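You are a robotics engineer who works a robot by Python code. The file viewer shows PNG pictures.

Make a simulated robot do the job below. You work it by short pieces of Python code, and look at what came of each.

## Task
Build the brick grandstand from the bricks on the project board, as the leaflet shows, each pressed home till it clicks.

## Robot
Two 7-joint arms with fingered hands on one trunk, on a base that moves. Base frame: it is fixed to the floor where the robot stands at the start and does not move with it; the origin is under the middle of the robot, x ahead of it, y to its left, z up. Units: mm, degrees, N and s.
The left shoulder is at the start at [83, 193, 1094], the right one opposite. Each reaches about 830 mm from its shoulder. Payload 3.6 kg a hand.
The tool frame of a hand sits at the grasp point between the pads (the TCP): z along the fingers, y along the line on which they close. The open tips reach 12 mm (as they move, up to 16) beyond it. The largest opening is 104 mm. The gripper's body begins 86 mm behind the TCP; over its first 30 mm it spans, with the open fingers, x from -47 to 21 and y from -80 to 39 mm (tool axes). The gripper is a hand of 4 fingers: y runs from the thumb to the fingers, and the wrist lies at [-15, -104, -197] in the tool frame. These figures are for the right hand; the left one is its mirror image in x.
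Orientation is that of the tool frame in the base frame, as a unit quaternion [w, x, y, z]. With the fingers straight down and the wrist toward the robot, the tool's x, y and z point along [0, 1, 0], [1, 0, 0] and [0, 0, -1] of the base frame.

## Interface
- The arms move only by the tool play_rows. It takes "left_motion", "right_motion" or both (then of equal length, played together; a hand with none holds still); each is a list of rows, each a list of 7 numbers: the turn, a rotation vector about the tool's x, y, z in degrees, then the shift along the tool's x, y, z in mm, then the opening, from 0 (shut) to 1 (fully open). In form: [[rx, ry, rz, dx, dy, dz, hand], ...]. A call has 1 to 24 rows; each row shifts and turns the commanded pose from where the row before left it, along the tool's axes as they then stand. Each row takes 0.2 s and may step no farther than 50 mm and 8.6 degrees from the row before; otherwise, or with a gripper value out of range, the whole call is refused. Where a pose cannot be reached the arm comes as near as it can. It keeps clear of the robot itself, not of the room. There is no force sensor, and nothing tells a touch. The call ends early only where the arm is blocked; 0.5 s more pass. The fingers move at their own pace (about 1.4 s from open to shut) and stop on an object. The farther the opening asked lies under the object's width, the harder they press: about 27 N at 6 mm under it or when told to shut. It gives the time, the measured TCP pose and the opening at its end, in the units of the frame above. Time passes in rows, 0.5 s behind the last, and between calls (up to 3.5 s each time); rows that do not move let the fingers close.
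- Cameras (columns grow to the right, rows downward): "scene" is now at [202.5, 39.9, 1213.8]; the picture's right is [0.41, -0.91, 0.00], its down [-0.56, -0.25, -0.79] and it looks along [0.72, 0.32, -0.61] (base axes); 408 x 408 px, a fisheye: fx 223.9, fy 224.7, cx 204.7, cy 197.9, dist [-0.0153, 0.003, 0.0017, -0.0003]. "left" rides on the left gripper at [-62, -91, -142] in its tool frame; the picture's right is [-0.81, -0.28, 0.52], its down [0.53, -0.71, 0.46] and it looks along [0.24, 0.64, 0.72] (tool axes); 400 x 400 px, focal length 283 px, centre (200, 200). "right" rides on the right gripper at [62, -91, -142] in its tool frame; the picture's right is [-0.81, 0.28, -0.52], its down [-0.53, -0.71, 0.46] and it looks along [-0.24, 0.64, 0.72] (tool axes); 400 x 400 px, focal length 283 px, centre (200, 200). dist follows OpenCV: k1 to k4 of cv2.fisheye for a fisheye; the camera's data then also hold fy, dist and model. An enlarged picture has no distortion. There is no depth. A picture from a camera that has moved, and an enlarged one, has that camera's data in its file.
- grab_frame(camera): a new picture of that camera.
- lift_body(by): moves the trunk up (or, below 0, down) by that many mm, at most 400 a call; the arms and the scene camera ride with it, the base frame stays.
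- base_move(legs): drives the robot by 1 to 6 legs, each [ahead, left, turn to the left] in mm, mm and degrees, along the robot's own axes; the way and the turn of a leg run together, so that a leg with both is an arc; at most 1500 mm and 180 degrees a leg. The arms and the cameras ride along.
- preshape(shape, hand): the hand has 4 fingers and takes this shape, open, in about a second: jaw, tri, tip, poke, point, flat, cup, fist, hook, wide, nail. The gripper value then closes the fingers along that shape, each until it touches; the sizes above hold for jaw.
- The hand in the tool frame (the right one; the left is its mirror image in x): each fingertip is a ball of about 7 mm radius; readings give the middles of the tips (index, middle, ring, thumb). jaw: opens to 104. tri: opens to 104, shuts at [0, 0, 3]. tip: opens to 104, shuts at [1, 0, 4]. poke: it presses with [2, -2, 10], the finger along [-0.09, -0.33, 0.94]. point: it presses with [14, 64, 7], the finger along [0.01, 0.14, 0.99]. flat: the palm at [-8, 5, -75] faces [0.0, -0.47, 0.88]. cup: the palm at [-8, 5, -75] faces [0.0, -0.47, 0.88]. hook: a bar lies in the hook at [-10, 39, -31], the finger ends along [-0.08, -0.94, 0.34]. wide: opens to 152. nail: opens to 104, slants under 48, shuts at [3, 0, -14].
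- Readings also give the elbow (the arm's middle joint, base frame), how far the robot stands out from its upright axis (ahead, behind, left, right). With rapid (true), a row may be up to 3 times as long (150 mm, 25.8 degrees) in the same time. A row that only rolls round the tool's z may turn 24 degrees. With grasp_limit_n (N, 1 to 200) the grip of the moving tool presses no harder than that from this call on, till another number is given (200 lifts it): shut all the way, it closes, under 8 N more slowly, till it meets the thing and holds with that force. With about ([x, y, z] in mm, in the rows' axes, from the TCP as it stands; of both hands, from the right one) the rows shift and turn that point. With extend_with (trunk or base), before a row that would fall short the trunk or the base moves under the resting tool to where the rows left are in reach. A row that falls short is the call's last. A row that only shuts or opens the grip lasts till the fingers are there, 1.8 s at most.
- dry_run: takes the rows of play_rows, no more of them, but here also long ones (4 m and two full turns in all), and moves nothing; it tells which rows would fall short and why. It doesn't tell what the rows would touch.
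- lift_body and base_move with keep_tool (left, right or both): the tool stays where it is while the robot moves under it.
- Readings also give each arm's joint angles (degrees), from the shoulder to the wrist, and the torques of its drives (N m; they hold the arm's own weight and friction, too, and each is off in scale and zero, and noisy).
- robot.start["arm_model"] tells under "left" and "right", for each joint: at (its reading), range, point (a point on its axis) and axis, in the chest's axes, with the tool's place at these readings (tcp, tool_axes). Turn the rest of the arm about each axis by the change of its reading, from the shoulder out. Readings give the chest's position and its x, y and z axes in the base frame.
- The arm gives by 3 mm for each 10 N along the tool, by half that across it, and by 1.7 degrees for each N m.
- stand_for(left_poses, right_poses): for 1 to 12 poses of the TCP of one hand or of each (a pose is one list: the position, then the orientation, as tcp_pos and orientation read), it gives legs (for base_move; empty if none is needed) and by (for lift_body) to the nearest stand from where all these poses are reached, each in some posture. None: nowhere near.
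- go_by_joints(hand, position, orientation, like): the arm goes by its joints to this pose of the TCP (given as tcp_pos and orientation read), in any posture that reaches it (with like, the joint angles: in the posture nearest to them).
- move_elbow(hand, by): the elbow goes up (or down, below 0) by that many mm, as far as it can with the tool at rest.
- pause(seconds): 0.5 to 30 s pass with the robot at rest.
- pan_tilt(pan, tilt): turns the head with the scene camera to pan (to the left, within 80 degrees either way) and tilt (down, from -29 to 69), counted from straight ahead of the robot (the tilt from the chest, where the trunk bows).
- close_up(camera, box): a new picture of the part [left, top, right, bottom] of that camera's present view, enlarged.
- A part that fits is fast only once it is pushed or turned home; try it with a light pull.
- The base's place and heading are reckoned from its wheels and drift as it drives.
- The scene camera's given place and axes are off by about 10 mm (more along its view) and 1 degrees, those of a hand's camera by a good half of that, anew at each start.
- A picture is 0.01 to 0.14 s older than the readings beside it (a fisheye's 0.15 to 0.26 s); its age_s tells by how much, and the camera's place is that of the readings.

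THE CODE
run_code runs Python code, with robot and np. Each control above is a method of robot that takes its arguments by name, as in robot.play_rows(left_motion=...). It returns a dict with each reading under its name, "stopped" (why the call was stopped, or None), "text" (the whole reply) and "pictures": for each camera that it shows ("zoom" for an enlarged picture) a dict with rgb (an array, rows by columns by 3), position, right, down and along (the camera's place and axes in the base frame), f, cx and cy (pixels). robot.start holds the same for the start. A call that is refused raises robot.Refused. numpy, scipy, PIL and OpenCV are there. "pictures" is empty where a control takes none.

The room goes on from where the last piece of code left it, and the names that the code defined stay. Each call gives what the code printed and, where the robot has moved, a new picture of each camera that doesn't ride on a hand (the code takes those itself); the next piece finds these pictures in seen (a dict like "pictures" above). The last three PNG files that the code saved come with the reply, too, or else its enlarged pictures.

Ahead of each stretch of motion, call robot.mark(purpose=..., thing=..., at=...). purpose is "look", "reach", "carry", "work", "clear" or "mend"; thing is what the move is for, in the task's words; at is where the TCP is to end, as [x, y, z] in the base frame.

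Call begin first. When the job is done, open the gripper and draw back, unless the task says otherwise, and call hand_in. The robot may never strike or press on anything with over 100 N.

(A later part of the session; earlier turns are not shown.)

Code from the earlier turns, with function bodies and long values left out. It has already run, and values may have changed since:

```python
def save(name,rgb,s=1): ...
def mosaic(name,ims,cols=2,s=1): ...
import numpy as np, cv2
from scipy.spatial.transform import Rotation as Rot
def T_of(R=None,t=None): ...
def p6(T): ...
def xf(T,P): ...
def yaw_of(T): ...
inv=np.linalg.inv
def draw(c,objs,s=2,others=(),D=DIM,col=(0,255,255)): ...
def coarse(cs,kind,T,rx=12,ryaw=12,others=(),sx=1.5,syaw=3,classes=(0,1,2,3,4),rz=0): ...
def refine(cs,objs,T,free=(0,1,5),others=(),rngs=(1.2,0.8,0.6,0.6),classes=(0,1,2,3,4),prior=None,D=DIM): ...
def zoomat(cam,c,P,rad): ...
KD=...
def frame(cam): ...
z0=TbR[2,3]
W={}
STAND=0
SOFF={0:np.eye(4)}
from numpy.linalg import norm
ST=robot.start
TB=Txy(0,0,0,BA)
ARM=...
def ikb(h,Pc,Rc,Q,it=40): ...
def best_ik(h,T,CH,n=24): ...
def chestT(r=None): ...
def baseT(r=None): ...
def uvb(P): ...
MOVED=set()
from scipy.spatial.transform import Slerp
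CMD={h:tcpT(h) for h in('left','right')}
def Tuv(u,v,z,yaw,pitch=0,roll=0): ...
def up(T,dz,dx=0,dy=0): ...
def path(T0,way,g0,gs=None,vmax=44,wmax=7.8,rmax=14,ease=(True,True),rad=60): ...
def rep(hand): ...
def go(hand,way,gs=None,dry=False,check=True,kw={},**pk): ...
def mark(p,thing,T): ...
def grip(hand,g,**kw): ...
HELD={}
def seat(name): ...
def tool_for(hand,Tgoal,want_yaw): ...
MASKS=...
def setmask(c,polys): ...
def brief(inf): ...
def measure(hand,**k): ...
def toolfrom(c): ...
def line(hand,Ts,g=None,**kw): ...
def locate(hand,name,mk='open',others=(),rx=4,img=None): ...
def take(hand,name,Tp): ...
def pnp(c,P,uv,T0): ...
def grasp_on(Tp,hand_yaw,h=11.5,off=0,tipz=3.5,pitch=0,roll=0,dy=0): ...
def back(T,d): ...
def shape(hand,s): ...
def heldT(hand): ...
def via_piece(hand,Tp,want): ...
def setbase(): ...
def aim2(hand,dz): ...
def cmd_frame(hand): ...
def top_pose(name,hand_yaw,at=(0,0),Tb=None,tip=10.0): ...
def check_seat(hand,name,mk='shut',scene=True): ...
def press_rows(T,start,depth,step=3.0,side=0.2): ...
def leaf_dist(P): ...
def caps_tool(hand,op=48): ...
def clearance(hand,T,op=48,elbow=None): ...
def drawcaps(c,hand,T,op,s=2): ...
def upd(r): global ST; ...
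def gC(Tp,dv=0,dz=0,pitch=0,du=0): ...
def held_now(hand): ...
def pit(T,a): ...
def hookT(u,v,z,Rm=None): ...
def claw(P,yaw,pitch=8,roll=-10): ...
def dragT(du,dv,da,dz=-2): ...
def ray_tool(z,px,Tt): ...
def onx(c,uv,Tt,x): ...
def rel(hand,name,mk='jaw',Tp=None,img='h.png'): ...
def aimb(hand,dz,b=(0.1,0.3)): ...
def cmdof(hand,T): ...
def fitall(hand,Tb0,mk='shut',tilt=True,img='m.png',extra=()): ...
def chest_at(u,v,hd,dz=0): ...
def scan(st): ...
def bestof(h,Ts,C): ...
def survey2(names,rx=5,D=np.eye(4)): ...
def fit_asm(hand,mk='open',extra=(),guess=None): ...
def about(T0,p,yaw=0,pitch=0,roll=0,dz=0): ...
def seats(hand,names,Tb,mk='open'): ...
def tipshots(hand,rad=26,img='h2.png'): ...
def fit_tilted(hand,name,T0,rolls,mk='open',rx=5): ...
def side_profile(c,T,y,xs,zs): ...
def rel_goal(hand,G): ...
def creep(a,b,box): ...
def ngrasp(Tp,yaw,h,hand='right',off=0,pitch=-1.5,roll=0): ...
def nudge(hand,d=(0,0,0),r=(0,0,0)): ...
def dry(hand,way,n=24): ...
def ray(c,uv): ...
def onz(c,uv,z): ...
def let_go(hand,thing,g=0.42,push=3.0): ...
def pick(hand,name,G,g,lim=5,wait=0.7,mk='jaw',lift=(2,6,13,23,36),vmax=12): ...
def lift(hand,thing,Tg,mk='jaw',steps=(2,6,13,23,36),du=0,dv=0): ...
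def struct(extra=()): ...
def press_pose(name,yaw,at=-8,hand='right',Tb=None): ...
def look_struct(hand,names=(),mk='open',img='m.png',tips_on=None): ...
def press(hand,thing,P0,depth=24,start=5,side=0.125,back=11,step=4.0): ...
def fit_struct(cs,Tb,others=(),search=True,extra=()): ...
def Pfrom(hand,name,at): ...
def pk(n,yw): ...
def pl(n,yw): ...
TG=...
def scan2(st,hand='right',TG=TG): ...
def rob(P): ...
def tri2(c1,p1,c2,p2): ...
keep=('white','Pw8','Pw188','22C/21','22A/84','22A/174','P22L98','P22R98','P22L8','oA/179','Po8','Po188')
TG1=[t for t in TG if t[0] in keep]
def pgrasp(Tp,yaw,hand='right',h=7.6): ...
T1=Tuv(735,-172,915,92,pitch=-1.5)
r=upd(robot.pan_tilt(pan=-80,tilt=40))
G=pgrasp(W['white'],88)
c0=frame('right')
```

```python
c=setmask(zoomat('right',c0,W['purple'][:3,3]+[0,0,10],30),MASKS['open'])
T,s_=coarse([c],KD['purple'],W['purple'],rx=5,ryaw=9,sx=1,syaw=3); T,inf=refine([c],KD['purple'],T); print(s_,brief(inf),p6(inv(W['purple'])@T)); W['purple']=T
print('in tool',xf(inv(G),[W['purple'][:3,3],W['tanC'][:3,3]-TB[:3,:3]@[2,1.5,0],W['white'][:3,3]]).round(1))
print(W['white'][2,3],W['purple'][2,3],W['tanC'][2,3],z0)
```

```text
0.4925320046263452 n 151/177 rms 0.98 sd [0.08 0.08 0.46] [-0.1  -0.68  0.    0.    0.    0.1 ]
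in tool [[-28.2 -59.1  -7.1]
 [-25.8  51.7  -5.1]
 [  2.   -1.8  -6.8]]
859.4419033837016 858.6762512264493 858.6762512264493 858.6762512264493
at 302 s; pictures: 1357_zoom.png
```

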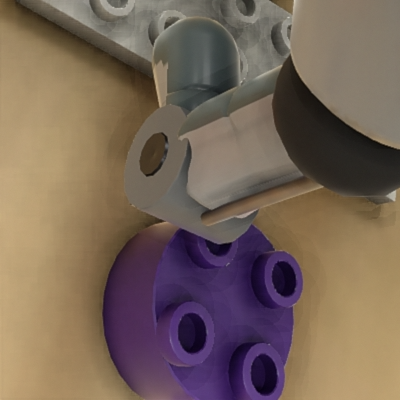

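```python
Tt=toolfrom(c0)
def intool(c,px,zt,Tt=None):
    Tt=toolfrom(frame(c['cam'])) if Tt is None else Tt
    o=xf(inv(Tt),[c['position']])[0]; d=Tt[:3,:3].T@ray(c,px); return (o+d*(zt-o[2])/d[2]).round(1)
for px in ((150,152),(205,240),(228,240),(250,222),(127,195)):
    print(px,[intool(c,px,zt,Tt).tolist() for zt in (-10,-15,-20,-25)])
```

```text
(150, 152) [[3.5, -47.0, -10.0], [5.9, -48.9, -15.0], [8.3, -50.9, -20.0], [10.7, -52.8, -25.0]]
(205, 240) [[-11.3, -56.2, -10.0], [-8.4, -57.7, -15.0], [-5.4, -59.3, -20.0], [-2.4, -60.9, -25.0]]
(228, 240) [[-15.9, -54.4, -10.0], [-12.7, -56.1, -15.0], [-9.6, -57.7, -20.0], [-6.4, -59.4, -25.0]]
(250, 222) [[-19.6, -49.8, -10.0], [-16.3, -51.6, -15.0], [-13.0, -53.5, -20.0], [-9.7, -55.3, -25.0]]
(127, 195) [[5.4, -55.3, -10.0], [7.7, -56.9, -15.0], [10.0, -58.6, -20.0], [12.3, -60.2, -25.0]]
at 302 s; pictures: none, as the robot has not moved
```

```python
G=pgrasp(W['white'],88); G[:3,3]+=G[:3,0]*0.5
G1=up(G,12); 
line('right',[up(G,22),up(G,14),up(G,7),up(G,2.5),G],g=0.39)
Th,H=rel('right','white','open',Tp=W['white'])
```

```text
right t 303.8 uv [ 887.8  -136.05  852.6 ] meas-cmd(tool) [ 0.74  1.18  0.06  0.01 -0.38 -0.23] w 41.2 q [91.8, 86.0, -105.2, 34.8, 163.1, -77.1, -112.2] elb [ 639. -171. 1147.] chest z 1185.6
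white n 395/441 rms 0.64 sd [0.11 0.24 0.23 0.42 0.19 0.15] uv [ 886.4 -138.4  859.4] tilt [ 0.33 -0.17 -1.49] 
 tips in piece [[0.0, 28.2, 8.8], [10.3, -2.6, 41.0], [0.3, -26.9, 8.7]] w 41.2 tips [[1.2, 27.1, -14.3], [-9.0, -3.3, -46.8], [1.2, -28.0, -14.9]] tq [3.01, 7.83, 1.91, -2.96, 0.46, -0.27, 0.19]
at 304 s; pictures: scene, h.png
```

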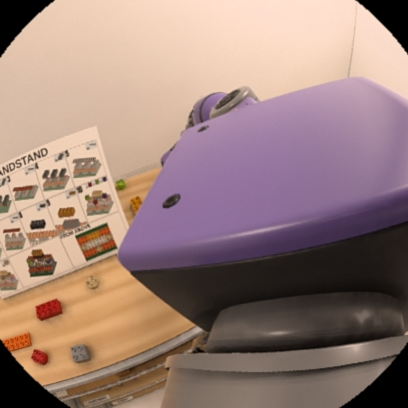

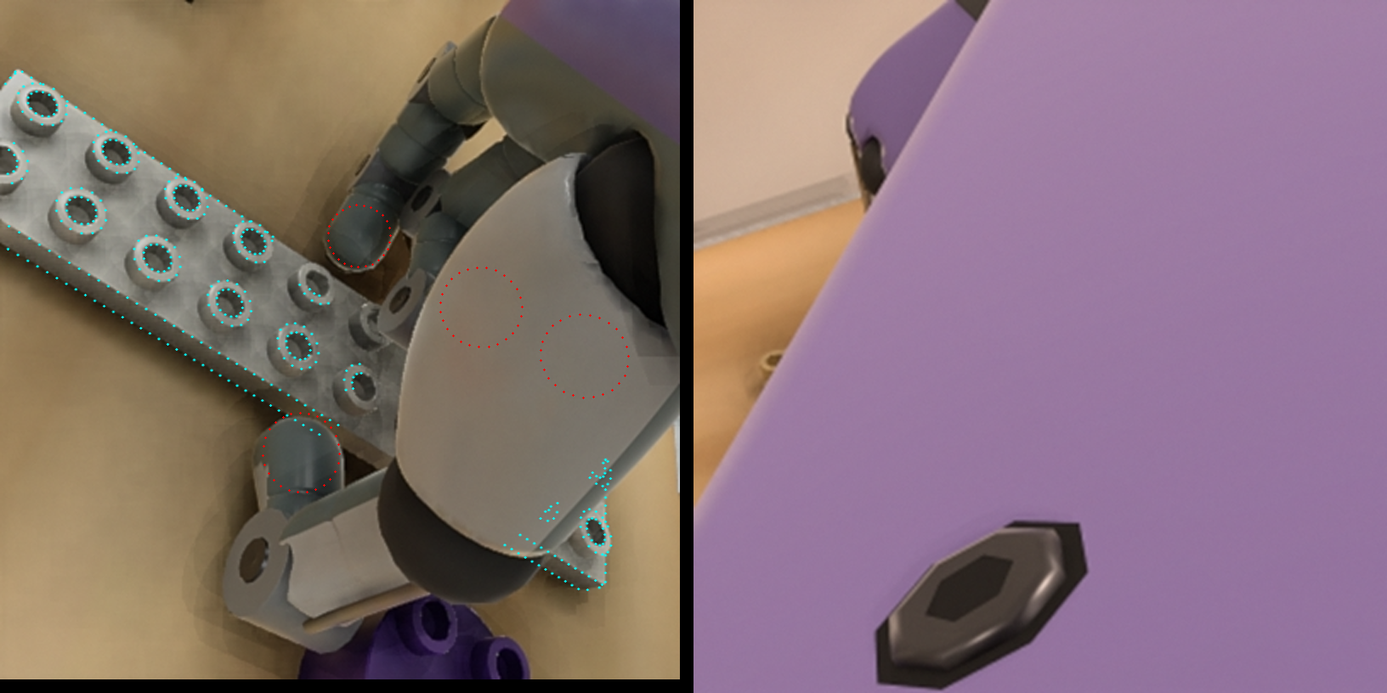

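```python
line('right',[up(CMD['right'],-1.0)],quiet=True)
grip('right',0,grasp_limit_n=1); print(ST['time'])
for i in range(2):
    upd(robot.pause(seconds=0.5)); print(ST['time'],ST['right_grip_width'],ST['right_fingertips'])
Th,H=rel('right','white','open',Tp=Th)
```

```text
grip 30.3 [[2.2, 19.7, -13.3], [-9.0, -3.3, -46.8], [-25.2, -7.7, -55.3], [1.6, -24.3, -14.1]] None
304.9
305.4 30.4 [[2.2, 19.7, -13.3], [-8.2, -4.0, -47.6], [-24.9, -7.6, -55.5], [1.8, -25.3, -14.7]]
305.9 29.4 [[2.2, 19.7, -13.3], [-8.8, -3.5, -48.6], [-25.1, -6.2, -56.9], [2.2, -23.9, -14.8]]
white n 392/446 rms 0.69 sd [0.11 0.24 0.25 0.42 0.18 0.15] uv [ 887.7 -139.4  858.3] tilt [ 0.56  0.02 -1.09] 
 tips in piece [[-0.7, 22.4, 6.6], [10.1, -1.1, 41.8], [-0.8, -21.2, 7.7]] w 29.4 tips [[2.2, 19.7, -13.3], [-8.8, -3.5, -48.6], [2.2, -23.9, -14.8]] tq [3.06, 6.92, 1.95, -2.56, 0.41, -0.12, 0.18]
at 306 s; pictures: scene, h.png
```

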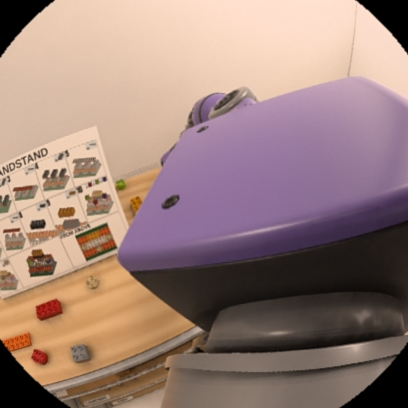

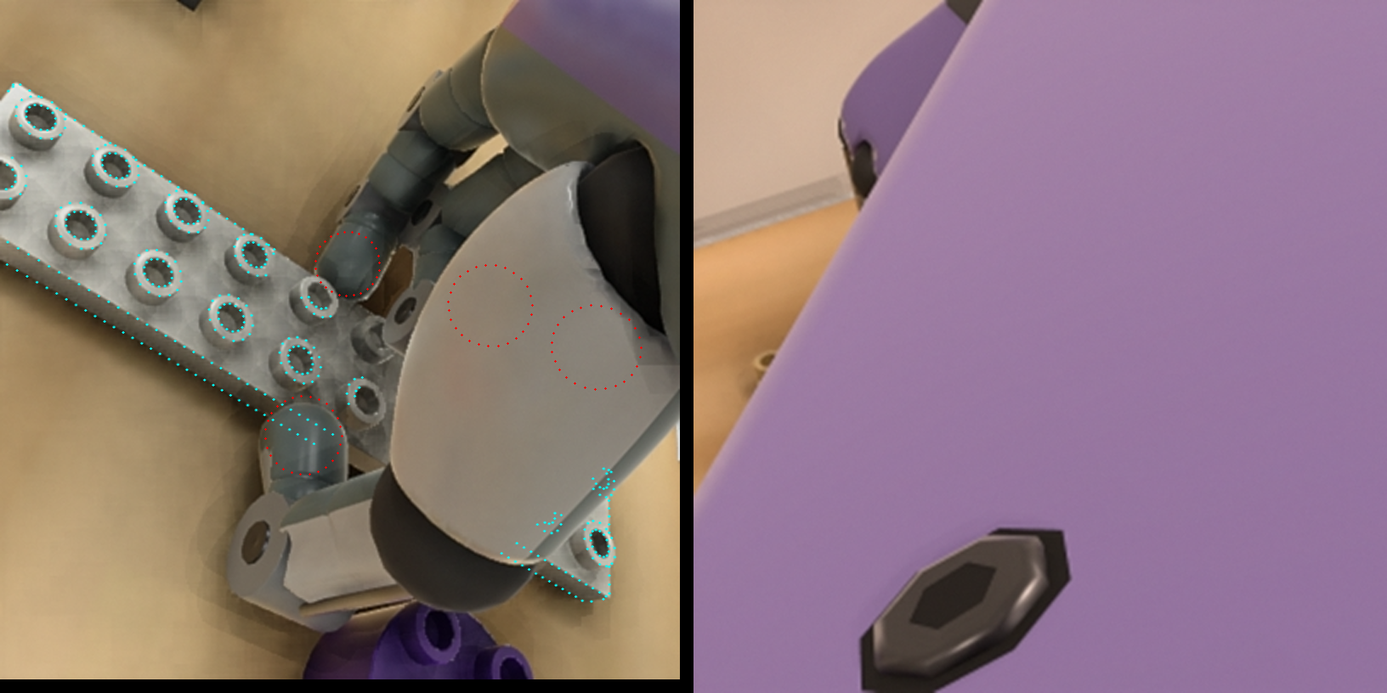

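```python
HELD['right']=('white',H); MOVED.add('white')
S=W['base']@seat('white'); Tg=tool_for('right',S,8)
lift('right','white 2x10 plate',Tg,mk='open',steps=(1.5,4,7.5,12))
```

```text
right t 307.1 uv [ 887.45 -136.78  863.  ] meas-cmd(tool) [ 1.07  0.44  0.65  0.01 -0.38 -0.23] w 28.0 q [93.9, 87.4, -103.6, 36.4, 159.4, -77.5, -110.2] elb [ 634. -173. 1154.] chest z 1185.6
white n 401/452 rms 0.70 sd [0.13 0.25 0.27 0.49 0.23 0.16] uv [ 887.3 -140.4  867.6] tilt [ 5.09 -1.66 -0.46] 
 tips in piece [[-0.3, 23.3, 7.0], [11.2, 2.6, 43.7], [-0.8, -20.0, 11.7]] w 28.0 tips [[2.2, 19.7, -13.3], [-8.8, -3.5, -48.6], [2.2, -23.9, -14.8]] tq [3.32, 6.92, 2.96, -2.58, 0.6, -0.23, 0.23]
moved in hand [ 0.08 -0.24 -2.27  4.67 -1.47  0.57]
at 307 s; pictures: scene, h.png
```

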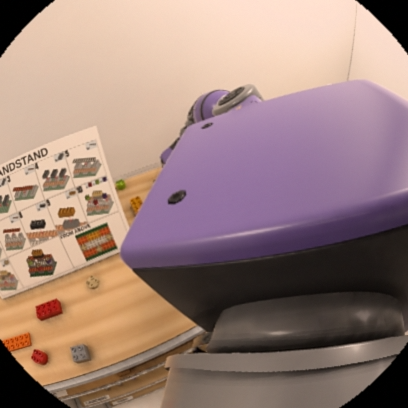

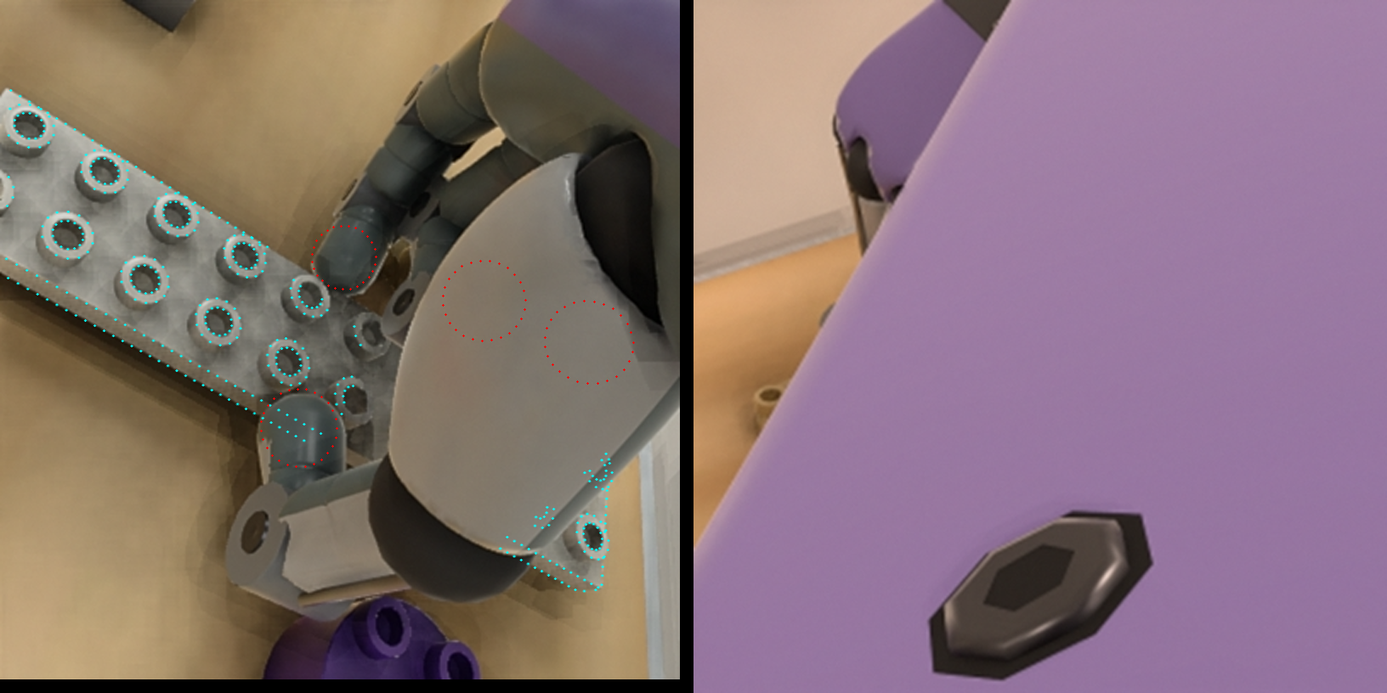

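```python
H1=HELD['right'][1]
upd(robot.pause(seconds=1.0))
Th,H2=rel('right','white','open'); print(p6(inv(H1)@H2))
c0=frame('right'); Tt=toolfrom(c0); tp=xf(Tt,ST['right_fingertips'])
mosaic('h2.png',[cv2.resize(zoomat('right',c0,tp[i]-[0,0,4],20)['rgb'],(800,800),interpolation=cv2.INTER_CUBIC) for i in (0,3)],2,1.0)
```

```text
white n 408/459 rms 0.68 sd [0.12 0.22 0.27 0.48 0.21 0.14] uv [ 887.6 -140.3  867.2] tilt [ 4.78 -1.86 -0.46] 
 tips in piece [[-0.3, 22.1, 8.3], [11.3, 2.4, 43.8], [-0.8, -20.1, 11.7]] w 28.2 tips [[2.2, 18.4, -14.2], [-8.8, -3.5, -48.6], [2.2, -23.9, -14.8]] tq [3.24, 7.59, 2.53, -2.69, 0.6, -0.18, 0.18]
[ 0.06 -0.01 -0.16 -0.31 -0.24  0.02]
at 308 s; pictures: scene, h.png, h2.png
```

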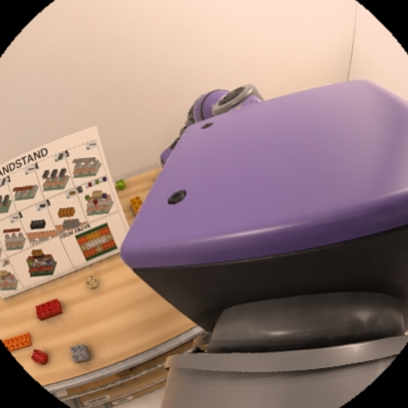

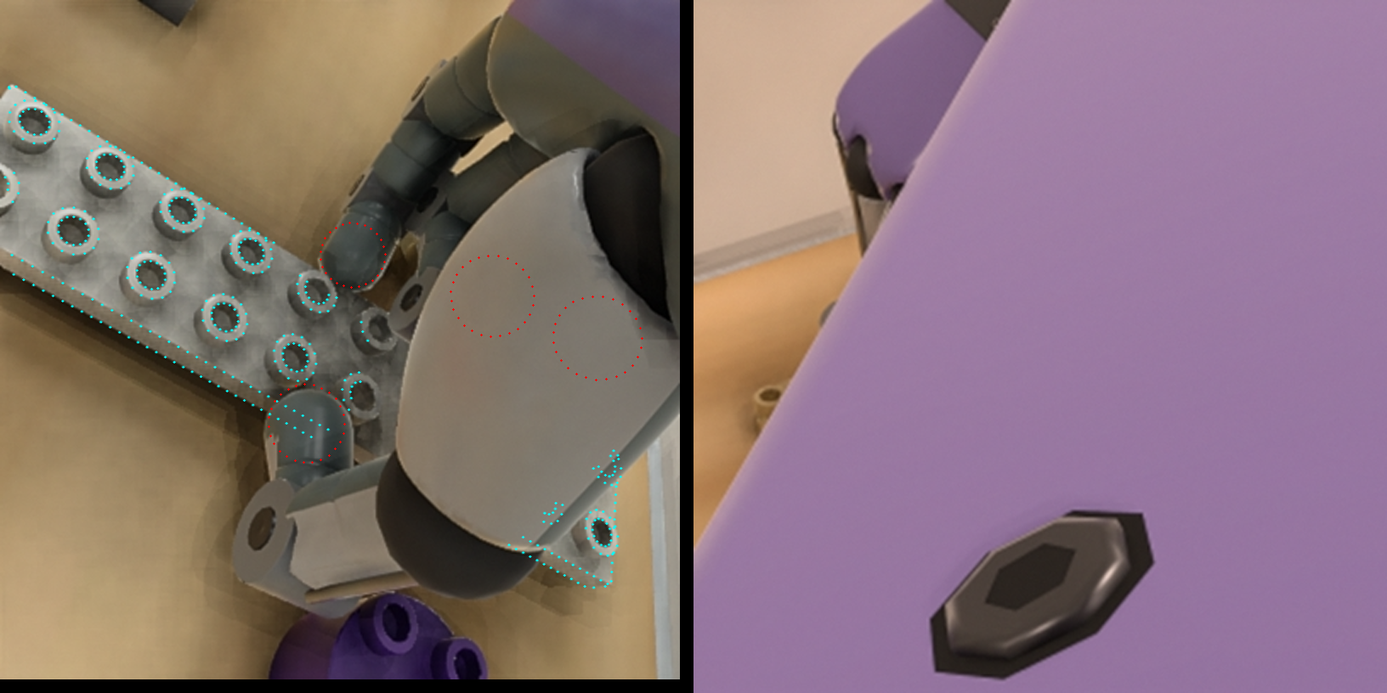

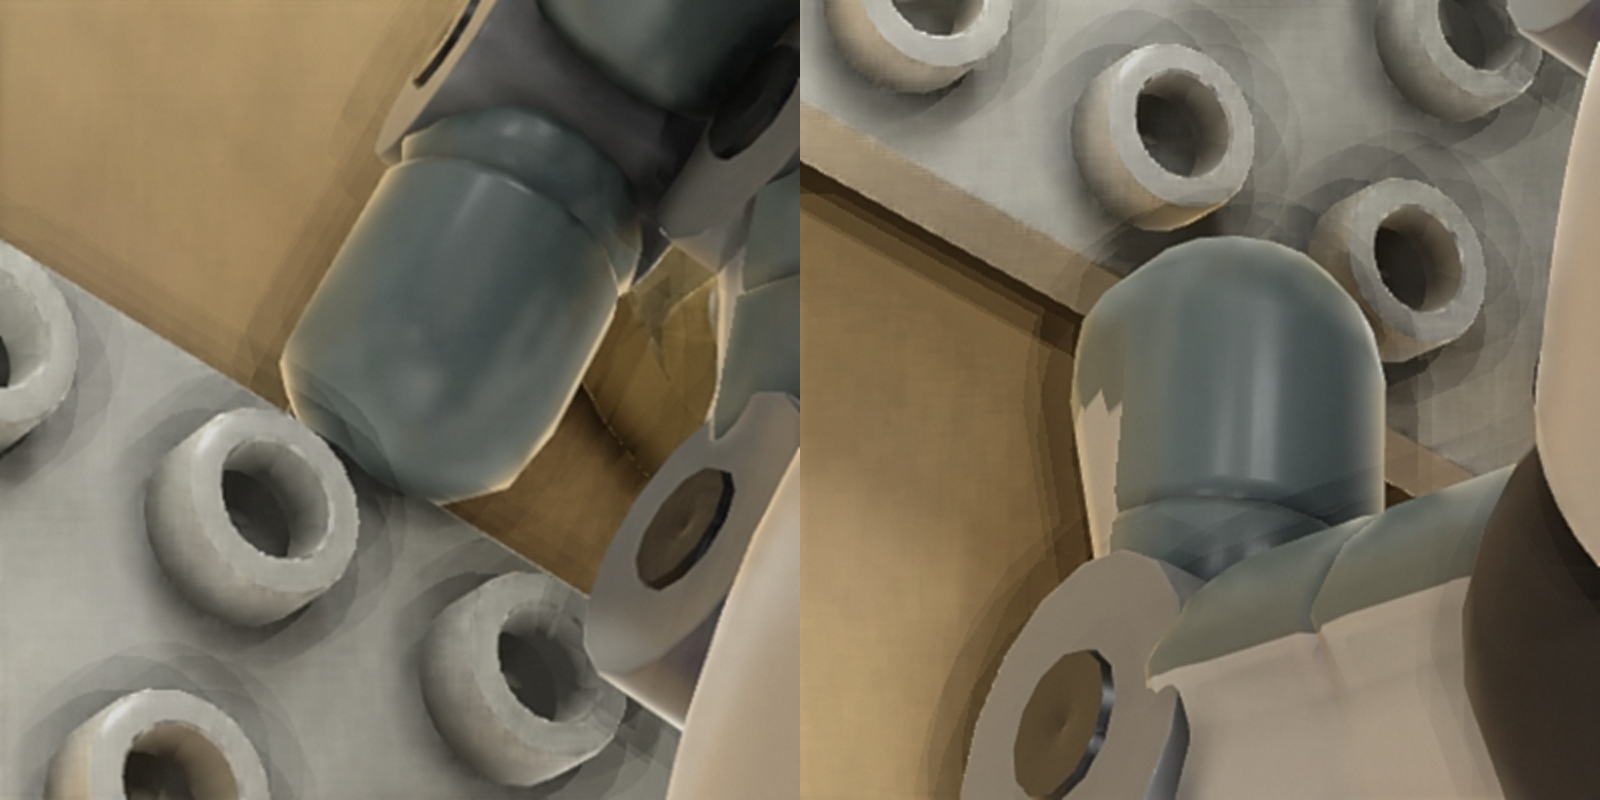

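```python
HELD['right']=('white',H2)
def slerpT(A,B,t): return T_of(Slerp([0,1],Rot.from_matrix([A[:3,:3],B[:3,:3]]))(t).as_matrix(),A[:3,3]*(1-t)+B[:3,3]*t)
for yw in (8,188):
    Tg=tool_for('right',S,yw); A=up(CMD['right'],30,-6); M=slerpT(A,up(Tg,18),0.55); M[2,3]=up(Tg,17)[2,3]
    print(yw); r=dry('right',[A,M,up(Tg,18),up(Tg,10)]); m,q,el=best_ik('right',Tg,chestT(),48); print(m,q.round(),uvb(el))
```

```text
8
every row is in reach
right fingertips at the last pose, as now bent (base frame): [[643.0, -73.0, 922.0], [629.0, -93.0, 958.0], [634.0, -108.0, 965.0], [604.0, -92.0, 925.0]]
22.110231118757596 [-22.   1. 101. 122.  75. -89. -25.] [[ 242.43 -193.17  980.24]]
188
every row is in reach
right fingertips at the last pose, as now bent (base frame): [[602.0, -93.0, 921.0], [615.0, -74.0, 957.0], [611.0, -58.0, 965.0], [641.0, -75.0, 925.0]]
29.84412893265994 [ 116.   38.  104.  114. -116.  -67.   77.] [[ 694.54   28.73 1161.39]]
at 308 s; pictures: scene
```

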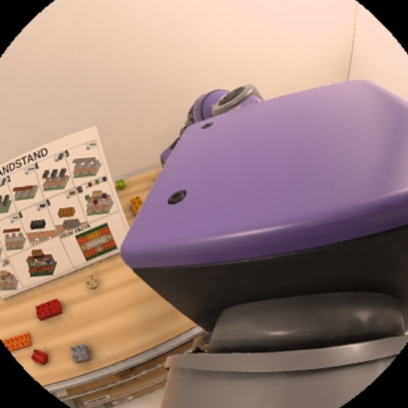

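```python
def track(hand,Ts,q0=None,CH=None,n=24,sig=6,verbose=True):
    "follow the poses with small elbow changes, always seeking the widest joint margin"
    CH=chestT() if CH is None else CH; q=np.array(ST[hand+'_joint angles'],float) if q0 is None else q0; rg=ARM[hand]['rg']; rs=np.random.RandomState(0); out=[]
    for T in Ts:
        Tc=inv(CH)@T; sd=np.clip(q+np.r_[np.zeros((1,7)),rs.randn(n-1,7)*sig],rg[:,0],rg[:,1])
        Q,e,Pp=ikb(hand,Tc[:3,3],Tc[:3,:3],sd); mg=np.minimum(Q-rg[:,0],rg[:,1]-Q).min(1); d=np.abs(Q-q).max(1)
        sc=np.minimum(mg,30)-0.5*d-20*np.maximum(0,e-1.5); j=sc.argmax(); q=Q[j]; out.append((mg[j],d[j],e[j],q,uvb(xf(CH,Pp[j:j+1,3]))[0]))
    if verbose:
        for o in out[::max(1,len(out)//8)]+[out[-1]]: print('  m %.0f step %.0f err %.1f'%o[:3],o[3].round(),o[4].round())
        print('  min margin %.0f, max step %.0f, max err %.1f'%(min(o[0] for o in out),max(o[1] for o in out),max(o[2] for o in out)))
    return out
for yw in (8,188):
    Tg=tool_for('right',S,yw); A=up(CMD['right'],30,-6); M=slerpT(A,up(Tg,18),0.55); M[2,3]=up(Tg,17)[2,3]
    Ts,g=path(CMD['right'],[A,M,up(Tg,18),up(Tg,10)],0,None,vmax=24,wmax=5,rad=25); print(yw,len(Ts)); o=track('right',Ts)
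```

```text
8 21
  m 7 step 3 err 0.0 [  94.   89. -101.   39.  157.  -78. -108.] [ 632. -181. 1158.]
  m 19 step 10 err 0.0 [ 109.   99. -105.   54.  145.  -73.  -98.] [ 596. -222. 1172.]
  m 33 step 8 err 0.0 [ 127.  114. -109.   71.  127.  -70.  -80.] [ 534. -266. 1151.]
  m 23 step 6 err 0.0 [ 116.  124. -103.   84.  129.  -60.  -72.] [ 483. -289. 1174.]
  m 14 step 5 err 0.0 [ 106.  133. -102.   95.  133.  -50.  -67.] [ 439. -299. 1208.]
  m 6 step 4 err 0.0 [ 100.  141. -103.  103.  135.  -41.  -62.] [ 397. -299. 1239.]
  m 0 step 8 err 5.2 [  91.  147. -107.  110.  144.  -31.  -64.] [ 373. -289. 1279.]
  m 0 step 4 err 39.9 [  81.  147. -113.  116.  164.  -21.  -78.] [ 385. -275. 1313.]
  m 0 step 3 err 91.8 [  81.  147. -118.  121.  164.  -17.  -77.] [ 384. -275. 1313.]
  m 0 step 2 err 127.2 [  80.  147. -122.  125.  164.  -14.  -76.] [ 383. -274. 1314.]
  m 0 step 1 err 128.6 [  81.  147. -123.  125.  164.  -13.  -77.] [ 381. -276. 1310.]
  m 0 step 1 err 128.6 [  81.  147. -123.  125.  164.  -13.  -77.] [ 381. -276. 1310.]
  min margin 0, max step 16, max err 132.2
188 25
  m 7 step 3 err 0.0 [  94.   89. -101.   38.  157.  -78. -108.] [ 632. -181. 1157.]
  m 18 step 3 err 0.0 [ 104.   97. -102.   49.  146.  -82. -109.] [ 606. -212. 1172.]
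  m 27 step 3 err 0.0 [ 109.  104. -103.   59.  137.  -88. -117.] [ 579. -236. 1177.]
  m 24 step 4 err 0.0 [  99.  110.  -97.   69.  135.  -91. -128.] [ 555. -253. 1198.]
  m 25 step 4 err 0.0 [  87.  116.  -92.   79.  135.  -90. -141.] [ 532. -262. 1233.]
  m 23 step 5 err 0.0 [  90.  123.  -95.   90.  125.  -92. -149.] [ 497. -277. 1242.]
  m 15 step 4 err 0.0 [  98.  132.  -98.  101.  113.  -97. -157.] [ 450. -293. 1234.]
  m 5 step 4 err 0.0 [ 102.  140. -100.  112.  101.  -99. -167.] [ 400. -301. 1232.]
  m 2 step 1 err 0.0 [ 103.  143. -102.  115.   97.  -99. -170.] [ 385. -302. 1228.]
  m 2 step 1 err 0.0 [ 103.  143. -102.  115.   97.  -99. -170.] [ 385. -302. 1228.]
  min margin 2, max step 5, max err 0.0
at 308 s; pictures: none, as the robot has not moved
```

```python
def fam_ik(h,T,CH,fam,n=60):
    Tc=inv(CH)@T; rg=ARM[h]['rg']; rs=np.random.RandomState(1)
    ref={'up':[100,100,-95,90,120,-75,-100],'down':[20,45,20,110,70,-70,-10]}[fam] if isinstance(fam,str) else fam
    sd=np.clip(np.array(ref)+rs.randn(n,7)*[30,30,25,25,30,25,50],rg[:,0],rg[:,1])
    Q,e,Pp=ikb(h,Tc[:3,3],Tc[:3,:3],sd); mg=np.minimum(Q-rg[:,0],rg[:,1]-Q).min(1); el=xf(CH,Pp[:,3]); ok=(e<2)&(el[:,2]>960)
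    if fam=='up': ok&=(Q[:,2]<-30)&(Q[:,4]>0)&(Q[:,5]<0)
    if fam=='down': ok&=(Q[:,2]>-30)&(Q[:,4]>0)&(Q[:,5]<0)&(Q[:,0]<80)
    if not ok.any(): return -e.min()-0.01,None,None
    j=np.where(ok)[0][mg[ok].argmax()]; return mg[j],Q[j],el[j]
TG2=[('Pw8',tool_for('right',S,8)),('Pw188',tool_for('right',S,188))]+[t for t in TG if t[0] in ('22B/91','22C/21','22A/174','22A/84','P22L98','P22R98','oA/179','Po8','Po188')]
for hd in (48,38,28,18):
    for dz in (0,60,120):
        C=chest_at(192,86.5,hd,dz); print(hd,dz,' '.join('%s:%d/%d'%(n,fam_ik('right',T,C,'up')[0],fam_ik('right',T,C,'down')[0]) for n,T in TG2))
```

```text
48 0 Pw8:0/23 Pw188:2/2 22B/91:33/41 22C/21:13/40 22A/84:-4/-3 22A/174:30/11 P22L98:3/17 P22R98:10/10 oA/179:29/0 Po8:0/21 Po188:1/0
48 60 Pw8:0/21 Pw188:2/2 22B/91:20/47 22C/21:15/45 22A/84:6/6 22A/174:35/8 P22L98:8/21 P22R98:13/15 oA/179:-3/-3 Po8:0/23 Po188:0/0
48 120 Pw8:0/23 Pw188:3/2 22B/91:-13/50 22C/21:15/48 22A/84:14/14 22A/174:43/13 P22L98:13/26 P22R98:14/21 oA/179:-26/-26 Po8:0/24 Po188:0/0
38 0 Pw8:0/17 Pw188:8/3 22B/91:30/45 22C/21:23/43 22A/84:5/5 22A/174:38/1 P22L98:11/20 P22R98:17/13 oA/179:-22/-23 Po8:0/16 Po188:6/0
38 60 Pw8:1/21 Pw188:8/8 22B/91:32/48 22C/21:23/49 22A/84:12/4 22A/174:44/0 P22L98:17/23 P22R98:21/18 oA/179:-37/-37 Po8:0/20 Po188:6/6
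38 120 Pw8:4/28 Pw188:8/8 22B/91:27/51 22C/21:15/55 22A/84:20/20 22A/174:50/2 P22L98:22/29 P22R98:20/24 oA/179:-56/-55 Po8:3/26 Po188:5/5
28 0 Pw8:5/13 Pw188:13/3 22B/91:46/36 22C/21:35/49 22A/84:13/0 22A/174:45/0 P22L98:23/24 P22R98:27/16 oA/179:-58/-65 Po8:4/12 Po188:10/0
28 60 Pw8:11/18 Pw188:13/10 22B/91:47/41 22C/21:21/55 22A/84:18/0 22A/174:44/0 P22L98:28/29 P22R98:30/20 oA/179:-67/-72 Po8:10/16 Po188:10/7
28 120 Pw8:15/24 Pw188:12/12 22B/91:50/42 22C/21:0/60 22A/84:26/26 22A/174:42/0 P22L98:29/33 P22R98:21/28 oA/179:-82/-91 Po8:14/22 Po188:9/9
18 0 Pw8:11/11 Pw188:16/6 22B/91:46/27 22C/21:42/59 22A/84:20/0 22A/174:32/0 P22L98:32/29 P22R98:30/19 oA/179:-132/-151 Po8:11/11 Po188:4/10
18 60 Pw8:16/16 Pw188:17/14 22B/91:48/32 22C/21:25/67 22A/84:26/0 22A/174:30/0 P22L98:35/35 P22R98:33/27 oA/179:-132/-160 Po8:15/15 Po188:12/12
18 120 Pw8:22/23 Pw188:15/15 22B/91:47/36 22C/21:26/60 22A/84:33/16 22A/174:28/0 P22L98:33/41 P22R98:23/33 oA/179:-136/-162 Po8:21/21 Po188:11/9
at 308 s; pictures: none, as the robot has not moved
```

```python
def manifold(h,T,CH=None,n=600):
    CH=chestT() if CH is None else CH; Tc=inv(CH)@T; rg=ARM[h]['rg']; rs=np.random.RandomState(2)
    sd=rg[:,0]+rs.rand(n,7)*(rg[:,1]-rg[:,0]); Q,e,Pp=ikb(h,Tc[:3,3],Tc[:3,:3],sd); ok=e<1; Q=Q[ok]; Pp=Pp[ok]
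    mg=np.minimum(Q-rg[:,0],rg[:,1]-Q).min(1); el=xf(CH,Pp[:,3]); sh=xf(CH,Pp[:,1]).mean(0); w=xf(T,[[-15 if h=='right' else 15,-104,-197]])[0]
    a=(w-sh)/norm(w-sh); upv=np.array([0,0,1.])-a*a[2]; upv/=norm(upv); sdv=np.cross(a,upv)*(1 if h=='right' else -1)
    sw=np.degrees(np.arctan2((el-sh)@sdv,(el-sh)@upv))%360
    for b in range(0,360,15):
        for sg in (1,-1):
            m=(sw>=b)&(sw<b+15)&(np.sign(Q[:,5])==sg)
            if m.any(): j=np.where(m)[0][mg[m].argmax()]; print('  sw %3.0f m %2.0f'%(sw[j],mg[j]),Q[j].round(),uvb(el[j])[0].round())
Tg=tool_for('right',S,8); A=up(CMD['right'],28,-6); M1=slerpT(A,up(Tg,18),0.33); M1[2,3]=A[2,3]+6; print(uvb(M1[:3,3]))
manifold('right',M1); print(); manifold('right',up(Tg,10))
```

```text
[[ 777.17 -185.43  897.64]]
  sw  14 m 26 [ 39. 121. -88.  88.  30.  48.  55.] [ 571. -203. 1311.]
  sw   2 m 25 [  25.  122.  -84.   88. -136.  -53. -134.] [ 596. -174. 1317.]
  sw  20 m 26 [ 48. 121. -90.  88.  22.  46.  61.] [ 558. -218. 1305.]
  sw  18 m 10 [  44.  121.  -89.   88. -154.  -46. -122.] [ 564. -211. 1308.]
  sw  31 m 25 [ 62. 122. -94.  88.   7.  44.  72.] [ 536. -241. 1290.]
  sw  45 m 24 [ 79. 123. -98.  88. -14.  44.  86.] [ 510. -266. 1263.]
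  sw  54 m  9 [  89.  124. -101.   88.  155.  -46.  -86.] [ 496. -278. 1242.]
  sw  61 m 22 [  98.  125. -102.   88.  -35.   49.  100.] [ 485. -285. 1222.]
  sw  66 m 22 [ 104.  125. -103.   88.  139.  -51.  -76.] [ 478. -290. 1207.]
  sw  76 m 20 [ 115.  127. -105.   88.  -51.   56.  110.] [ 467. -294. 1176.]
  sw  76 m 20 [ 115.  127. -105.   88.  129.  -56.  -69.] [ 467. -294. 1176.]
  sw 104 m 29 [-37.  48.  74.  88. -75.  74. 120.] [ 456. -285. 1090.]
  sw 104 m 29 [-37.  48.  74.  88. 105. -74. -60.] [ 456. -285. 1089.]
  sw 111 m 36 [-30.  47.  75.  88. -80.  79. 121.] [ 457. -276. 1066.]
  sw 111 m 36 [-30.  47.  75.  88. 100. -79. -59.] [ 457. -276. 1066.]
  sw 125 m 26 [-17.  44.  76.  88. -90.  89. 122.] [ 466. -255. 1027.]
  sw 121 m 29 [-21.  45.  75.  88.  93. -86. -58.] [ 462. -263. 1039.]
  sw 136 m 18 [ -8.  43.  77.  88. -98.  97. 122.] [ 476. -235. 1001.]
  sw 138 m 17 [ -6.  43.  77.  88.  81. -98. -58.] [ 478. -231.  997.]
  sw 153 m  6 [   7.   41.   80.   88. -110.  109.  119.] [ 500. -197.  970.]
  sw 150 m  8 [   5.   41.   79.   88.   72. -107.  -61.] [ 496. -203.  973.]
  sw 270 m  1 [107.  44. 104.  88. 117. 114.  37.] [ 692.   -3. 1132.]
  sw 269 m  0 [ 107.   44.  104.   88.  -62. -115. -143.] [ 692.   -3. 1131.]
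  sw 285 m 11 [121.  46. 105.  88. 105. 104.  33.] [ 695.  -14. 1180.]
  sw 284 m  6 [ -60.  134.  -75.   88.  -74. -105. -147.] [ 695.  -12. 1176.]
  sw 299 m 20 [134.  49. 106.  88.  95.  95.  31.] [ 690.  -31. 1221.]
  sw 298 m 20 [ 133.   49.  106.   88.  -84.  -95. -149.] [ 690.  -30. 1219.]
  sw 308 m 26 [144.  50. 106.  88.  89.  88.  30.] [ 683.  -47. 1247.]
  sw 312 m 23 [ 147.   51.  106.   88.  -94.  -85. -149.] [ 679.  -54. 1256.]
  sw 328 m 21 [-16. 126. -76.  88.  75.  74.  33.] [ 659.  -89. 1289.]
  sw 328 m 21 [ -16.  126.  -76.   88. -105.  -74. -147.] [ 659.  -88. 1288.]
  sw 344 m 23 [  3. 124. -79.  88.  62.  63.  37.] [ 631. -128. 1310.]
  sw 341 m 23 [  -1.  124.  -78.   88. -116.  -65. -144.] [ 637. -120. 1307.]
  sw 360 m 25 [ 21. 122. -83.  88.  47.  54.  45.] [ 601. -167. 1317.]
  sw 354 m 24 [  15.  123.  -82.   88. -128.  -57. -138.] [ 612. -154. 1316.]

  sw   5 m  0 [  58.  147. -130.  122.   71.   30.   31.] [ 427. -224. 1383.]
  sw   5 m  0 [  58.  147. -129.  122. -109.  -30. -149.] [ 426. -225. 1382.]
  sw  80 m  1 [-65.   2.  76. 122. -83.  45. 159.] [ 202. -249. 1183.]
  sw  89 m  8 [-58.   1.  80. 122.  93. -53. -20.] [ 197. -243. 1146.]
  sw 104 m 12 [-45.  -1.  88. 122. -94.  66. 160.] [ 200. -230. 1083.]
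  sw 101 m 18 [-48.  -1.  86. 122.  88. -64. -20.] [ 198. -233. 1095.]
  sw 113 m 13 [-37.  -1.  93. 122. -97.  75. 159.] [ 210. -220. 1046.]
  sw 116 m 22 [-35.  -0.  95. 122.  82. -77. -21.] [ 214. -216. 1034.]
  sw 133 m 22 [-20.   2. 104. 122.  74. -93. -24.] [ 252. -193.  974.]
  sw 142 m 14 [ -13.    4.  108.  122. -110.  101.  153.] [ 279. -180.  947.]
  sw 141 m 16 [-14.   4. 108. 122.  71. -99. -26.] [ 274. -182.  952.]
  sw 156 m  3 [  -3.    8.  114.  122. -117.  112.  148.] [ 324. -161.  918.]
  sw 151 m  7 [  -6.    7.  112.  122.   66. -108.  -30.] [ 307. -168.  928.]
  sw 268 m  0 [101.  62. 113. 122. 120. 115.  38.] [ 672. -103. 1131.]
  sw 269 m  1 [ 104.   63.  111.  122.  -61. -114. -142.] [ 673. -104. 1137.]
  sw 285 m 14 [133.  65.  93. 122. 110. 101.  32.] [ 668. -118. 1203.]
  sw 284 m 13 [ -50.  115.  -85.  122.  -69. -102. -148.] [ 669. -117. 1197.]
  sw 296 m 22 [ -25.  115. -101.  122.  105.   92.   29.] [ 655. -131. 1247.]
  sw 294 m 21 [ -30.  115.  -98.  122.  -74.  -94. -151.] [ 658. -128. 1237.]
  sw 314 m 22 [   6.  121. -119.  122.   97.   75.   25.] [ 614. -155. 1310.]
  sw 304 m 19 [ -11.  117. -110.  122.  -78.  -85. -153.] [ 640. -141. 1275.]
  sw 316 m 22 [   9.  121. -120.  122.   97.   74.   25.] [ 610. -158. 1315.]
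  sw 320 m 17 [  14.  123. -122.  122.  -85.  -71. -155.] [ 599. -163. 1325.]
  sw 344 m 12 [  40.  135. -130.  122.   85.   49.   25.] [ 514. -197. 1374.]
  sw 335 m 16 [  31.  131. -128.  122.  -91.  -57. -156.] [ 548. -185. 1360.]
  sw 345 m 11 [  41.  136. -130.  122.   84.   47.   25.] [ 508. -199. 1376.]
  sw 346 m 10 [  42.  137. -130.  122.  -96.  -46. -155.] [ 503. -201. 1377.]
at 308 s; pictures: none, as the robot has not moved
```

```python
Tg=tool_for('right',S,188); A=up(CMD['right'],26,-6)
M1=slerpT(A,up(Tg,18),0.36); M1[2,3]=A[2,3]+4; print(uvb(M1[:3,3]),yaw_of(inv(TB)@M1@HELD['right'][1]))
Ts,g=path(CMD['right'],[A,M1],0,None,vmax=24,wmax=5,rad=18); o=track('right',Ts); q=o[-1][3]
for hd in (42,36,30,24):
    o=track('right',[M1]*2,q0=q,CH=chest_at(192,86.5,hd,0),verbose=False); q=o[-1][3]; print(hd,round(o[-1][0]),q.round())
Ts,g=path(M1,[up(slerpT(M1,Tg,0.5),0),up(Tg,18),up(Tg,10)],0,None,vmax=24,wmax=5,rad=18); o=track('right',Ts,q0=q,CH=chest_at(192,86.5,24,0))
print(uvb(Tg[:3,3]))
```

```text
[[ 765.51 -189.15  893.64]] 34.78199906278966
  m 7 step 3 err 0.0 [  94.   89. -101.   39.  157.  -77. -108.] [ 632. -182. 1158.]
  m 12 step 6 err 0.0 [ 100.   93. -102.   45.  152.  -77. -105.] [ 620. -197. 1167.]
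  m 15 step 3 err 0.0 [ 101.   95. -102.   47.  149.  -80. -108.] [ 614. -203. 1170.]
  m 18 step 4 err 0.0 [ 105.   97. -104.   50.  146.  -82. -111.] [ 606. -212. 1171.]
  m 21 step 3 err 0.0 [ 108.   99. -106.   53.  143.  -84. -113.] [ 597. -221. 1172.]
  m 25 step 5 err 0.0 [ 113.  102. -108.   56.  139.  -86. -116.] [ 587. -230. 1171.]
  m 27 step 3 err 0.0 [ 111.  104. -106.   59.  137.  -88. -119.] [ 579. -237. 1173.]
  m 26 step 4 err 0.0 [ 108.  106. -104.   62.  136.  -89. -122.] [ 570. -243. 1178.]
  m 26 step 3 err 0.0 [ 106.  107. -103.   65.  135.  -89. -125.] [ 565. -247. 1183.]
  m 25 step 2 err 0.0 [ 104.  108. -102.   66.  135.  -90. -127.] [ 562. -250. 1186.]
  m 25 step 1 err 0.0 [ 103.  108. -101.   67.  135.  -90. -127.] [ 560. -250. 1188.]
  m 25 step 1 err 0.0 [ 103.  108. -101.   67.  135.  -90. -127.] [ 560. -250. 1188.]
  min margin 7, max step 6, max err 0.0
42 26 [  97.  101.  -94.   66.  135.  -89. -125.]
36 25 [  94.   93.  -87.   66.  131.  -90. -122.]
30 23 [ 103.   84.  -90.   64.  128.  -92. -119.]
24 23 [ 111.   75.  -99.   61.  129.  -92. -118.]
  m 23 step 1 err 0.0 [ 112.   76. -100.   62.  128.  -92. -119.] [ 549. -287. 1162.]
  m 21 step 4 err 0.0 [ 117.   80. -106.   69.  126.  -94. -124.] [ 534. -301. 1169.]
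  m 19 step 4 err 0.0 [ 126.   84. -115.   78.  122.  -96. -130.] [ 513. -316. 1173.]
  m 16 step 4 err 0.0 [ 133.   90. -120.   86.  116.  -99. -134.] [ 489. -332. 1170.]
  m 11 step 5 err 0.0 [ 127.   95. -112.   95.  110. -104. -139.] [ 462. -345. 1166.]
  m 8 step 4 err 0.0 [ 120.  101. -104.  103.  105. -107. -145.] [ 434. -356. 1169.]
  m 8 step 6 err 0.0 [ 109.  106.  -95.  112.  101. -107. -152.] [ 405. -365. 1183.]
  m 9 step 2 err 0.0 [ 105.  109.  -93.  115.   99. -106. -156.] [ 392. -367. 1192.]
  m 10 step 2 err 0.0 [ 103.  109.  -92.  115.   99. -105. -156.] [ 394. -367. 1194.]
  min margin 7, max step 6, max err 0.0
[[ 557.51 -281.42  898.57]]
at 308 s; pictures: none, as the robot has not moved
```

```python
H1=HELD['right'][1]
mark('carry','white 2x10 plate',Tg)
go('right',[A,M1],vmax=22,wmax=4.5,rad=18)
Th,H2=rel('right','white','open',img='g.png'); print(p6(inv(H1)@H2))
assert norm(p6(inv(H1)@H2)[:3])<2
r=upd(robot.base_move(legs=[[0,0,-21.0]],keep_tool='right')); print(r['text'].split('\n')[0],r['stopped'])
print(uvb((SOFF[STAND]@baseT())[:3,3]),yaw_of(inv(TB)@SOFF[STAND]@baseT())); rep('right')
Th,H2=rel('right','white','open'); print(p6(inv(H1)@H2))
```

```text
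12 rows: every row is in reach
right t 310.9 uv [ 765.11 -188.2   892.9 ] meas-cmd(tool) [-0.2   1.02  0.73  0.08  0.02  0.02] w 28.2 q [99.6, 108.0, -99.9, 66.7, 136.9, -88.6, -128.1] elb [ 563. -252. 1193.] chest z 1186.0
white n 403/463 rms 0.68 sd [0.1  0.22 0.25 0.51 0.21 0.14] uv [ 765.4 -193.3  896.5] tilt [ 3.81 -2.74 34.72] 
 tips in piece [[-0.2, 22.1, 8.5], [12.4, 2.3, 43.6], [-0.6, -20.1, 11.8]] w 28.2 tips [[2.2, 18.4, -14.2], [-8.8, -3.5, -48.6], [2.2, -23.9, -14.8]] tq [-0.01, 5.23, 4.09, -1.58, 0.52, -0.37, 0.2]
[ 0.14 -0.   -0.12 -0.08 -1.7   0.01]
time: 314.4 None
[[193.55  89.08   0.  ]] 26.63624755306103
right t 314.4 uv [ 765.02 -188.17  893.8 ] meas-cmd(tool) [-0.14  1.09 -0.17 -0.13 -0.09  0.02] w 28.1 q [101.0, 79.0, -86.5, 63.0, 126.0, -92.9, -117.0] elb [ 550. -288. 1155.] chest z 1185.7
white n 378/454 rms 0.84 sd [0.12 0.25 0.31 0.61 0.3  0.18] uv [ 766.5 -192.   895.9] tilt [ 4.44 -3.3  35.53] 
 tips in piece [[0.2, 21.7, 9.1], [12.9, 2.0, 44.2], [-0.8, -20.4, 12.7]] w 28.1 tips [[2.2, 18.4, -14.2], [-8.8, -3.5, -48.6], [2.2, -23.9, -14.8]] tq [6.65, 3.96, 4.32, -0.14, 0.54, -0.26, 0.23]
[ 0.14  0.38 -0.86  0.21 -2.22  0.87]
at 314 s; pictures: scene, g.png, h.png
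```

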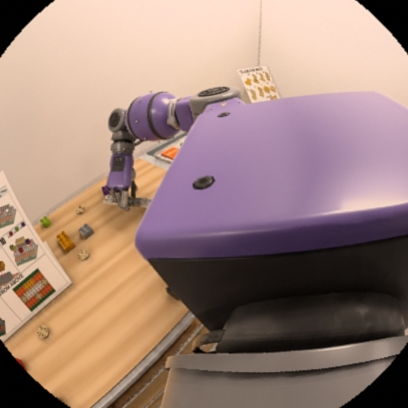

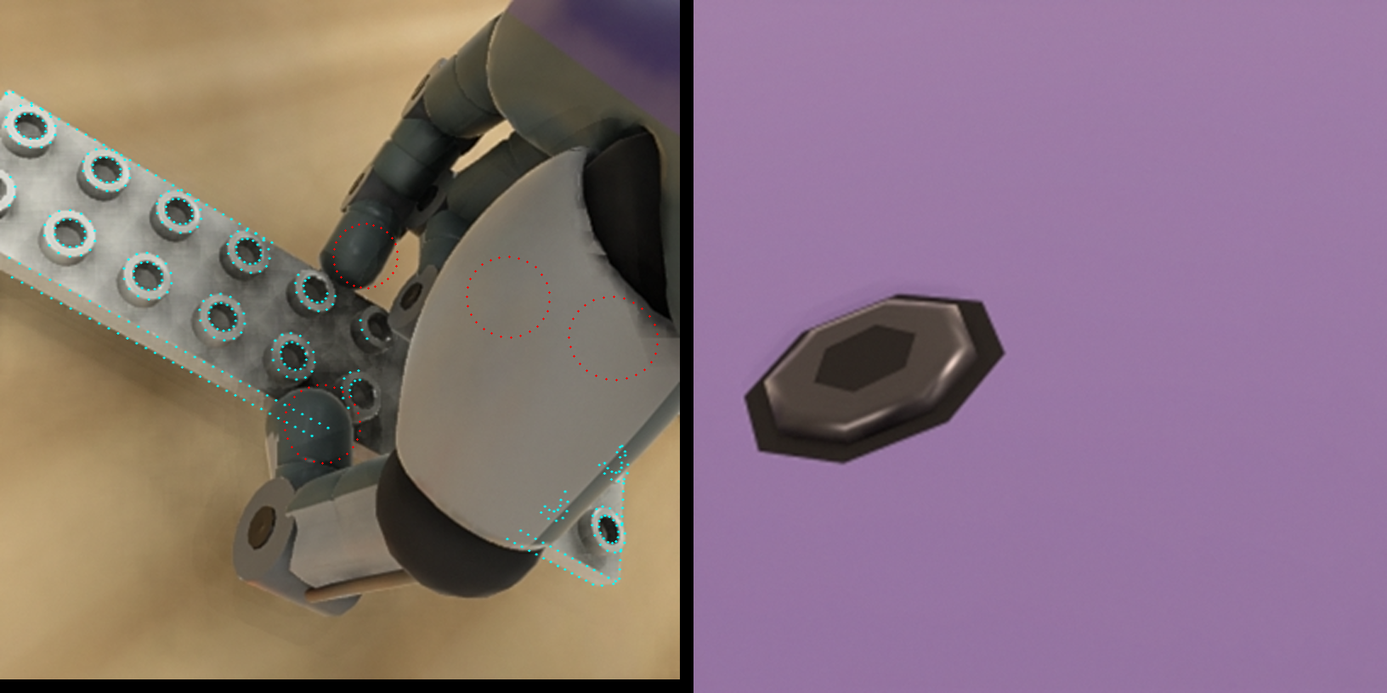

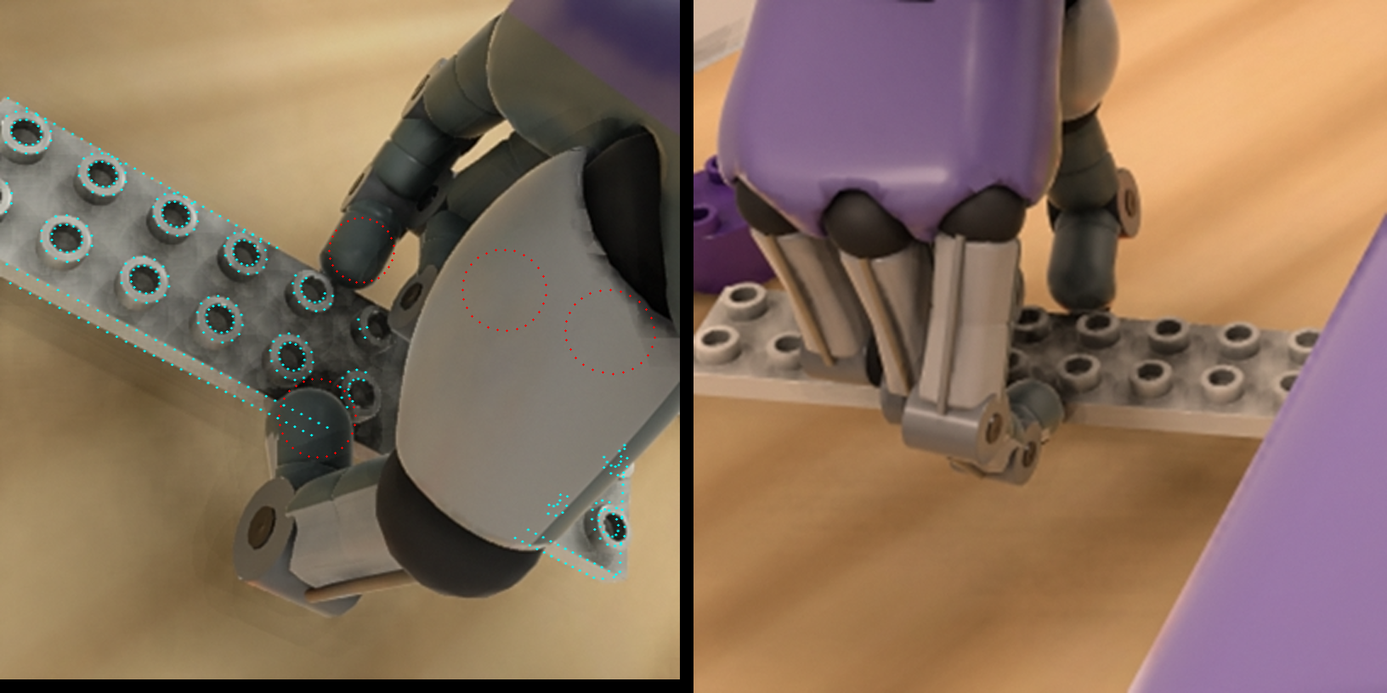

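```python
HELD['right']=('white',H2)
Th,H3=rel('right','white','open',img='g.png'); print(p6(inv(H1)@H3)); HELD['right']=('white',H3)
Tg=tool_for('right',S,188)
Mm=slerpT(CMD['right'],Tg,0.35); Mm[2,3]=up(Tg,19)[2,3]
go('right',[Mm,up(Tg,20),up(Tg,13)],vmax=24,wmax=5,rad=18)
e=measure('right',mk='open',scene=False,rs=95)
```

```text
white n 408/465 rms 0.73 sd [0.1  0.23 0.27 0.56 0.22 0.14] uv [ 766.9 -192.3  896.5] tilt [ 4.83 -4.39 34.82] 
 tips in piece [[-0.0, 22.1, 8.5], [13.6, 2.5, 43.3], [-0.5, -20.0, 12.1]] w 28.1 tips [[2.2, 18.4, -14.2], [-8.8, -3.5, -48.6], [2.2, -23.9, -14.8]] tq [6.65, 3.96, 4.32, -0.14, 0.54, -0.26, 0.23]
[ 0.28 -0.   -0.23  0.25 -3.38  0.2 ]
16 rows: every row is in reach
right t 318.1 uv [ 558.34 -281.85  910.5 ] meas-cmd(tool) [-0.11 -0.65  1.28 -0.04 -0.43  0.33] w 5.0 q [96.5, 112.5, -87.9, 118.0, 99.4, -102.3, -153.7] elb [ 399. -360. 1209.] chest z 1184.8
held n 274/974 rms 1.18 sd [0.1  0.3  0.38 0.85 0.42 0.24] moved in hand [ 3.25 -0.71 -0.25 -1.36 -0.76 -4.19]
struct n 1748/1940 rms 0.98 sd [0.06 0.07 0.1  0.08 0.07 0.04] vs map [ 0.79  1.4   0.74 -0.05  0.11 -0.08]
ERR hand cam [-0.8   2.85 11.67  1.31 -1.35 -4.51]
at 318 s; pictures: scene, g.png, m.png
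```

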